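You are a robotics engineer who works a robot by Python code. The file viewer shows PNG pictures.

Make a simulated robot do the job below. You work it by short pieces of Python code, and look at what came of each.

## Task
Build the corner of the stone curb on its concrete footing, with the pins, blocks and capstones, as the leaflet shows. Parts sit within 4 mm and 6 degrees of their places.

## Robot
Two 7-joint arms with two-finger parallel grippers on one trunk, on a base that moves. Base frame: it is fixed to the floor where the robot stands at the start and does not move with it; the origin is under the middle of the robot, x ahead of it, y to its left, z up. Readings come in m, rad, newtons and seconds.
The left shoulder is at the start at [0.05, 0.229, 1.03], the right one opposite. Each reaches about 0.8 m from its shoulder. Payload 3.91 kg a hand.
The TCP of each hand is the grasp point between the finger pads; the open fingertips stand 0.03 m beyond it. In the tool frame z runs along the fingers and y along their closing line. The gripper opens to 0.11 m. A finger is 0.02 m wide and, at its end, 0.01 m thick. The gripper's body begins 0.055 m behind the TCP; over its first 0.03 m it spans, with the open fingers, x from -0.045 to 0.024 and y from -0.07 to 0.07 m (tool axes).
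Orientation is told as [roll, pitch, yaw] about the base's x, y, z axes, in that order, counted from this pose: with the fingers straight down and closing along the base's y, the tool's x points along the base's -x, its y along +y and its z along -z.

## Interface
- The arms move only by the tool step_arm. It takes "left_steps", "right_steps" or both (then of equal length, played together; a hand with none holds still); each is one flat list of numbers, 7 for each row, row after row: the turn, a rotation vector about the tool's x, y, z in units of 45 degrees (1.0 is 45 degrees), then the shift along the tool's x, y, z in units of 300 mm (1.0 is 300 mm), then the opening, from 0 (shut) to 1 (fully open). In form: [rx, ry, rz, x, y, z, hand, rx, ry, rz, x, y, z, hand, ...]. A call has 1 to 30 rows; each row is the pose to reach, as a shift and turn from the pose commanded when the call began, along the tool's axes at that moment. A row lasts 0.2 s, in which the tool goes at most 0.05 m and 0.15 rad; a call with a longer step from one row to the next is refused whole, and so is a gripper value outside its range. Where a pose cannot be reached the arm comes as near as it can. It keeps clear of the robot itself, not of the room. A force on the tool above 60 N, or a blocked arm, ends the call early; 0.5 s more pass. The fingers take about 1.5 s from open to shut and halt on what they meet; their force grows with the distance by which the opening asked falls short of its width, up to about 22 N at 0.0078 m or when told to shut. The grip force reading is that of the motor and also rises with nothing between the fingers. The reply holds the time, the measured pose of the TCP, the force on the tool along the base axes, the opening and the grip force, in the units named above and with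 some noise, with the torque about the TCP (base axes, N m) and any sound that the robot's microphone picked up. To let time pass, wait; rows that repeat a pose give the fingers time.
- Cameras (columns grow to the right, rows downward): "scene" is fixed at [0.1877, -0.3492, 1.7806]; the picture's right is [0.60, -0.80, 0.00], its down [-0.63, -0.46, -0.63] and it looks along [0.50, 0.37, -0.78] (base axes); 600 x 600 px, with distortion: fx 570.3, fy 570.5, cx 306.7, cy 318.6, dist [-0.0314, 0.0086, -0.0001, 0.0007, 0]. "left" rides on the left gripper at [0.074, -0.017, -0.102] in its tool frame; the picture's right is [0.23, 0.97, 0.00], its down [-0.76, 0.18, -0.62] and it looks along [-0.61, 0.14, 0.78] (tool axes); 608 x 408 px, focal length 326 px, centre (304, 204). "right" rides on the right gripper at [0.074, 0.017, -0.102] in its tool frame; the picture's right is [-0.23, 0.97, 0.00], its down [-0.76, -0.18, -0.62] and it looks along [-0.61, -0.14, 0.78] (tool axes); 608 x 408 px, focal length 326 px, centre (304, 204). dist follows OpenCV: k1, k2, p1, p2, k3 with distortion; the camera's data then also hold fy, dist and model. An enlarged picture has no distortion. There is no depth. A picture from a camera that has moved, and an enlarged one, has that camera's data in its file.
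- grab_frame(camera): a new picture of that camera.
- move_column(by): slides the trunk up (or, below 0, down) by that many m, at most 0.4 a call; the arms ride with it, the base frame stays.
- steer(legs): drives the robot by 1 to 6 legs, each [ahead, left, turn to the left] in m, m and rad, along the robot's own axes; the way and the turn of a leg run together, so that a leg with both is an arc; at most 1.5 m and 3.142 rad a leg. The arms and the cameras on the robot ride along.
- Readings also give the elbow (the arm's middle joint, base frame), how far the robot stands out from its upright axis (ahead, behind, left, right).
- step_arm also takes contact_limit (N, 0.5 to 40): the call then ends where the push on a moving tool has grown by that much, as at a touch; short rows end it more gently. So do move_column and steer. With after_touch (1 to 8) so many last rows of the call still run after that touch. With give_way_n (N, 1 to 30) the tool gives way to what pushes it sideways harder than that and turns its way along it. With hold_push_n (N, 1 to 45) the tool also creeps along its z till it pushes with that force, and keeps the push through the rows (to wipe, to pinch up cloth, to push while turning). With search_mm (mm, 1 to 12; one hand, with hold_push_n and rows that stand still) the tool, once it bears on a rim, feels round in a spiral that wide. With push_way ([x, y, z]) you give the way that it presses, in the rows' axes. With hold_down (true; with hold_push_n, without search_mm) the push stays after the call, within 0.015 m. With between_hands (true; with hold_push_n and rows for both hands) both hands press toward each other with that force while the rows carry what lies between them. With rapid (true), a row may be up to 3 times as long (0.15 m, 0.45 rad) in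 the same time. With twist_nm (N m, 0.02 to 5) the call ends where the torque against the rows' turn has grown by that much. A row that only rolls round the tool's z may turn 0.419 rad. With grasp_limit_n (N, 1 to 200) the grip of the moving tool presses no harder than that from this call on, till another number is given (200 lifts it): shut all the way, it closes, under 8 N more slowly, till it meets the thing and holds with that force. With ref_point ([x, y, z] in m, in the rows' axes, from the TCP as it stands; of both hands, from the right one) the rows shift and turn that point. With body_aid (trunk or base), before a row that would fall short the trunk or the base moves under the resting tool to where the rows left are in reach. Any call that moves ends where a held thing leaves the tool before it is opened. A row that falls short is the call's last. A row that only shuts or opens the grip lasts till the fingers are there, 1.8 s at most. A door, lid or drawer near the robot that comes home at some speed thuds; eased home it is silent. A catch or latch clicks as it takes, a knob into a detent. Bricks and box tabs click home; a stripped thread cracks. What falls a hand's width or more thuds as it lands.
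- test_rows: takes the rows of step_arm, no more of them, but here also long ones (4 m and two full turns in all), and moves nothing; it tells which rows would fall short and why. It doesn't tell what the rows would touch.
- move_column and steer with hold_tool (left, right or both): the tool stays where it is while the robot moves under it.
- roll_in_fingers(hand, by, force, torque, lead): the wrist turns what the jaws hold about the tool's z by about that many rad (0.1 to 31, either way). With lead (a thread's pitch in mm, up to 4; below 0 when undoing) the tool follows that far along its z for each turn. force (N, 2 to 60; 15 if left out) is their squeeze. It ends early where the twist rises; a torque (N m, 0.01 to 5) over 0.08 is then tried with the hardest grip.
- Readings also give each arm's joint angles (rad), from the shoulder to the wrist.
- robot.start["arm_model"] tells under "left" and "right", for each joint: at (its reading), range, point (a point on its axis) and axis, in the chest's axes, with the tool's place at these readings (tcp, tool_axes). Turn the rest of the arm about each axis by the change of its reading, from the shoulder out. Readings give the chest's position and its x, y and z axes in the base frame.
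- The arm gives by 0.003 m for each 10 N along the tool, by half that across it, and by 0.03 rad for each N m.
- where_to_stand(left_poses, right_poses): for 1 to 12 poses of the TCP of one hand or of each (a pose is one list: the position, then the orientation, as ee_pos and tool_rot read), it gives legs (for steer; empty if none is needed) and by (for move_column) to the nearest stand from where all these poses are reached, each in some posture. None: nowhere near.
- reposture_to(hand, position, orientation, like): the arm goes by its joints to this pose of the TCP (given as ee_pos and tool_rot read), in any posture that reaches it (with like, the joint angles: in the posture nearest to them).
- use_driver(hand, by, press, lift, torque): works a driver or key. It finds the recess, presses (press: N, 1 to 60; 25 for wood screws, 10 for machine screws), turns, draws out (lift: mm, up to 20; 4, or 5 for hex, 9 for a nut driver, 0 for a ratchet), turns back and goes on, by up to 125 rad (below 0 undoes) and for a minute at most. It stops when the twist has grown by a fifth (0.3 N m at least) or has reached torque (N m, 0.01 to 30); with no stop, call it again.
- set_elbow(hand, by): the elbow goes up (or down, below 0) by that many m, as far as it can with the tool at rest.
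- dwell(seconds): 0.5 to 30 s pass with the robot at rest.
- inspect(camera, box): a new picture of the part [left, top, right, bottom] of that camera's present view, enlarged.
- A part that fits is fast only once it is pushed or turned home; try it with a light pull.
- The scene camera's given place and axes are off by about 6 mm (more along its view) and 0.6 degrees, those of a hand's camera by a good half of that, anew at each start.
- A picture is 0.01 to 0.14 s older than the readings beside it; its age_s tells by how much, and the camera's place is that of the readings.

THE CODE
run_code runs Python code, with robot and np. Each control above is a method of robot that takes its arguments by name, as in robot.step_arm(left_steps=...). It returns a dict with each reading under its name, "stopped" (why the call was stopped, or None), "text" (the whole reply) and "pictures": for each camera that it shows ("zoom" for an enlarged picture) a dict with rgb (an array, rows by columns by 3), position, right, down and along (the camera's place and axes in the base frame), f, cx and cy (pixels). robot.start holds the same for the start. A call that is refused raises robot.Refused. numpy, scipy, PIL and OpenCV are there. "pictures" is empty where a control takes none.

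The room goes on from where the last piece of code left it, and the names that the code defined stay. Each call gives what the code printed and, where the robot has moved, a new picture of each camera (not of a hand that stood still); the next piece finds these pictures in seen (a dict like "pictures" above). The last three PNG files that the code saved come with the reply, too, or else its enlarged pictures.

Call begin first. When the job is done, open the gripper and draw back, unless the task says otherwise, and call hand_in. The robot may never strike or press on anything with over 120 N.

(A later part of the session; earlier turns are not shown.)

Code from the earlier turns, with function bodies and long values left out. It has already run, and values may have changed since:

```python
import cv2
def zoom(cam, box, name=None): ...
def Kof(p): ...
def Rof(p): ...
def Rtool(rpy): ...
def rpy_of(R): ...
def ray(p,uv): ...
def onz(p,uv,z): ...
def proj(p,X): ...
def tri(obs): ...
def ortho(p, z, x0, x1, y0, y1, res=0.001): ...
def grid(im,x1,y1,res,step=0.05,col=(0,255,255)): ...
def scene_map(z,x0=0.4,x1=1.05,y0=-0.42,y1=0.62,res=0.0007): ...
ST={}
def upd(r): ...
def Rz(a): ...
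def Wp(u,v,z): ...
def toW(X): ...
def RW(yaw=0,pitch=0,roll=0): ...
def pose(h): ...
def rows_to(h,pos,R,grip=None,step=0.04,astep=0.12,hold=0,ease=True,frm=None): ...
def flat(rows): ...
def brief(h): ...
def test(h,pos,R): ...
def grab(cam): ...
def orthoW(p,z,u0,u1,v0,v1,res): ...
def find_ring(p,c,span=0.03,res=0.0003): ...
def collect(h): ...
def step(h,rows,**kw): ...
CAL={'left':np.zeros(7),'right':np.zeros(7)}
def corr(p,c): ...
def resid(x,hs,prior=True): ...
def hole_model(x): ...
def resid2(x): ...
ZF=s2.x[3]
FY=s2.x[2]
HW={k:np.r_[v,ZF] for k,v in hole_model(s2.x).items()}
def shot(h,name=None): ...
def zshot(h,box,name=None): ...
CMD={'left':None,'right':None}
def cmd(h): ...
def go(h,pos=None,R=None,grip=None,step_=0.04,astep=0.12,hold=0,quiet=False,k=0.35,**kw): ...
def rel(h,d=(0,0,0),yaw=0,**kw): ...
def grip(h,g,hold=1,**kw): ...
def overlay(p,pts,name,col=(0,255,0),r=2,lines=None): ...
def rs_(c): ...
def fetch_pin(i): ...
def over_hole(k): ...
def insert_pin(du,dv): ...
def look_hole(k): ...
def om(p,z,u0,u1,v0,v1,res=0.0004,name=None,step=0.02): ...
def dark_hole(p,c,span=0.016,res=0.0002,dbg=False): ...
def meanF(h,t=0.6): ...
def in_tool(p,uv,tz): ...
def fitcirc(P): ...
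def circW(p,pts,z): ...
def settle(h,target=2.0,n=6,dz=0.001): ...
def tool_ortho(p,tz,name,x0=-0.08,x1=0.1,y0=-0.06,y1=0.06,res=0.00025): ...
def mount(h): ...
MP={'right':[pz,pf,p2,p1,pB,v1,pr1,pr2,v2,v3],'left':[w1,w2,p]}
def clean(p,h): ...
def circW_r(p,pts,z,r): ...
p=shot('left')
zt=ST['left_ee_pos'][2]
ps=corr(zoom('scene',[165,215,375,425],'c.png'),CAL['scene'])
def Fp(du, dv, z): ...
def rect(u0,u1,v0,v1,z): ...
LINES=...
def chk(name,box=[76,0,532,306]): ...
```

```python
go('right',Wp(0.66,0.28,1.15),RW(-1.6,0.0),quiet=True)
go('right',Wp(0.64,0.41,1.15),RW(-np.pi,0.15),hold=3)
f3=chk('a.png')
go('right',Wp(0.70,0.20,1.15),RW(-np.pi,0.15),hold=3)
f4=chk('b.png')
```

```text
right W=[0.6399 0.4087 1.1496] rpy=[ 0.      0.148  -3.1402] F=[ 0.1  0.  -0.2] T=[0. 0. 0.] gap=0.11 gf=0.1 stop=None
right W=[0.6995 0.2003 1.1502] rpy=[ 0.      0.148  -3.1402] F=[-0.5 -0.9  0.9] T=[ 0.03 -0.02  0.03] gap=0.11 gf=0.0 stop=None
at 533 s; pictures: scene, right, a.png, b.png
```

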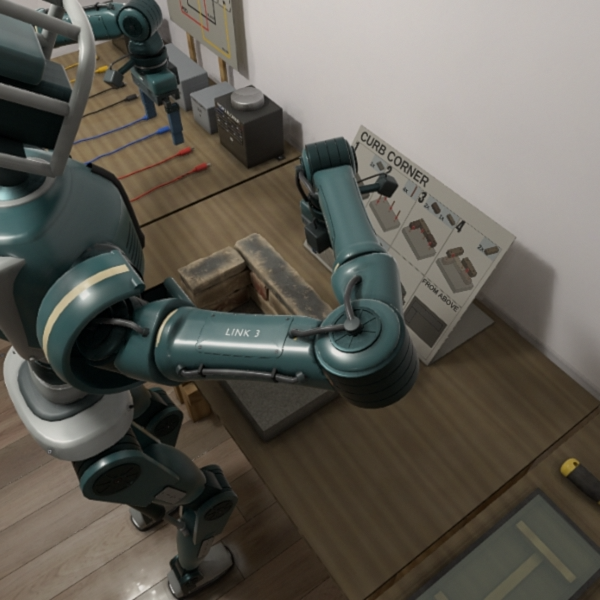

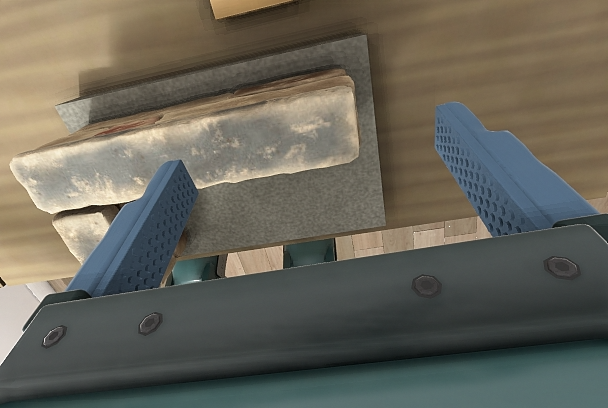

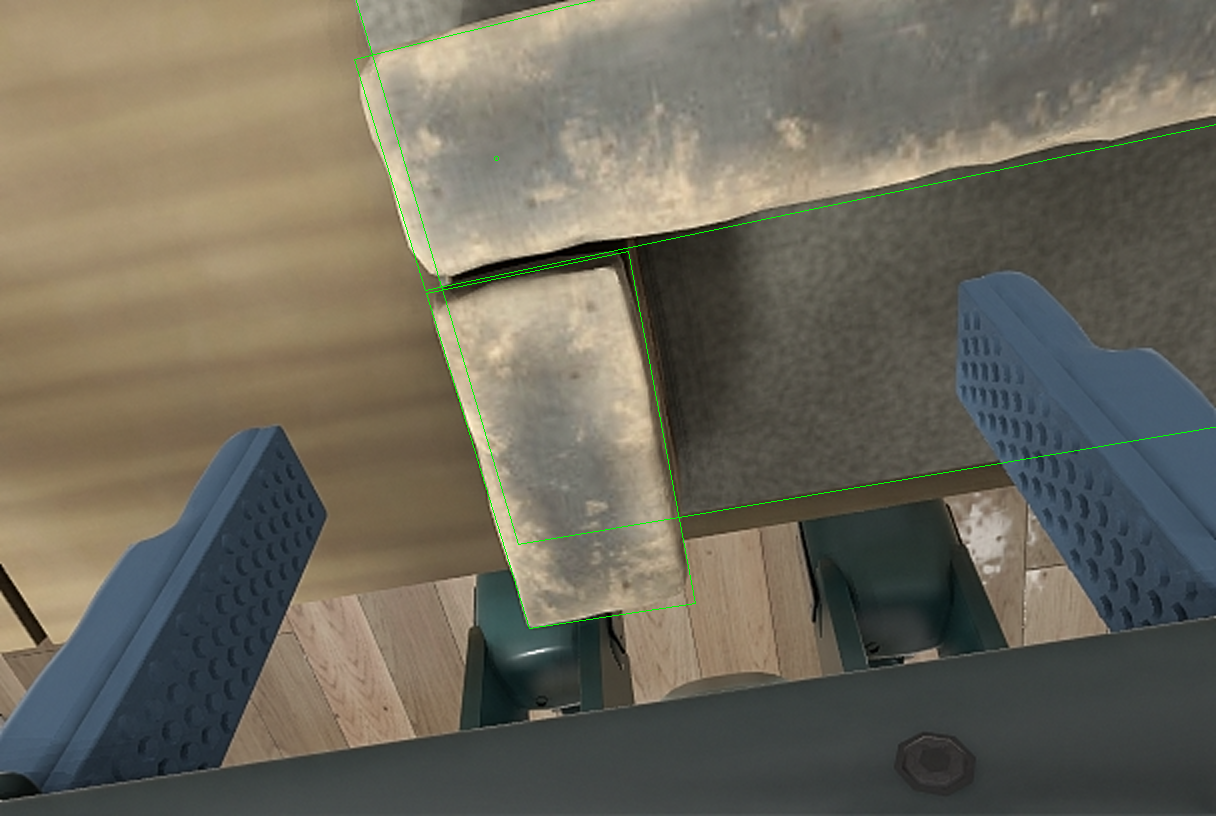

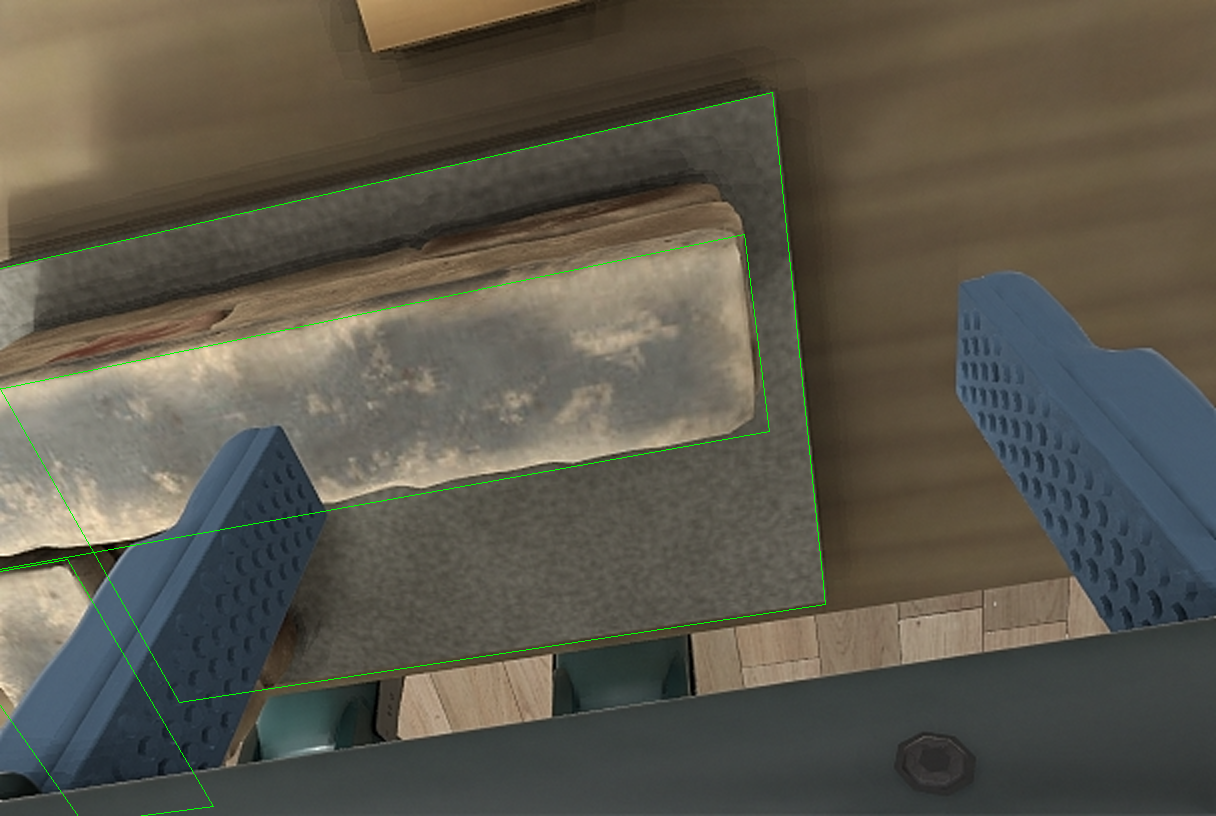

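```python
go('right',Wp(0.68,0.05,1.15),RW(-1.7),quiet=True)
go('right',Wp(0.66,-0.04,1.15),RW(-0.5),grip=1.0,quiet=True)
r=upd(robot.steer(legs=[[-0.15,0,0]]));CMD['left']=CMD['right']=None
upd(robot.dwell(seconds=2))
print(brief('left'));print(brief('right'))
ps=corr(zoom('scene',[150,200,430,480],'c.png'),CAL['scene'])
```

```text
left W=[0.5097 0.7182 1.1584] rpy=[-0.004 -0.002 -0.009] F=[-0.1  0.1 -0.4] T=[0.02 0.02 0.04] gap=0.1101 gf=0.1 stop=None
right W=[ 0.5085 -0.0409  1.15  ] rpy=[-0.001  0.003 -0.503] F=[ 1.  -0.4  0. ] T=[0.   0.   0.02] gap=0.11 gf=0.1 stop=None
at 543 s; pictures: scene, right, left, c.png
```

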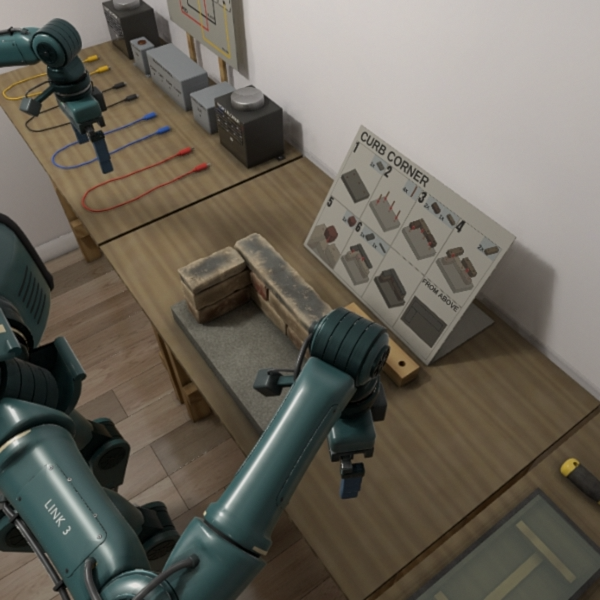

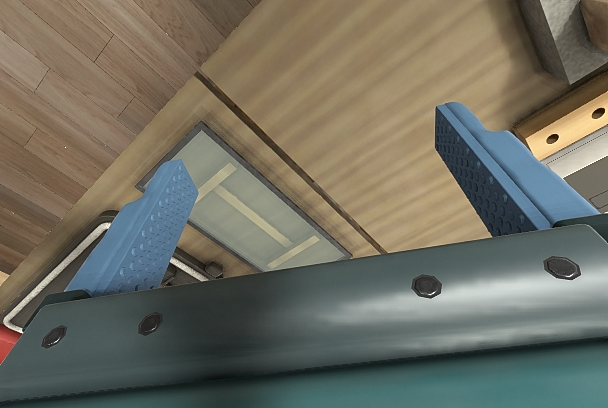

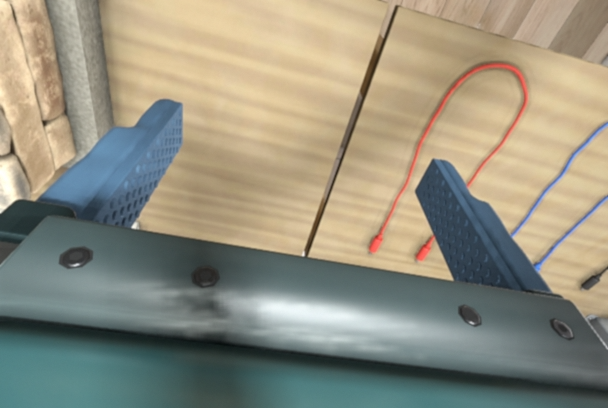

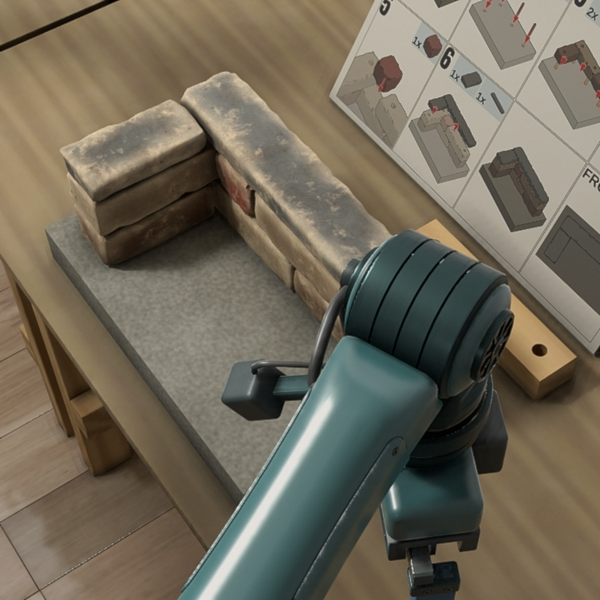

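Request:
hand_in()

```text
Handed in.
```

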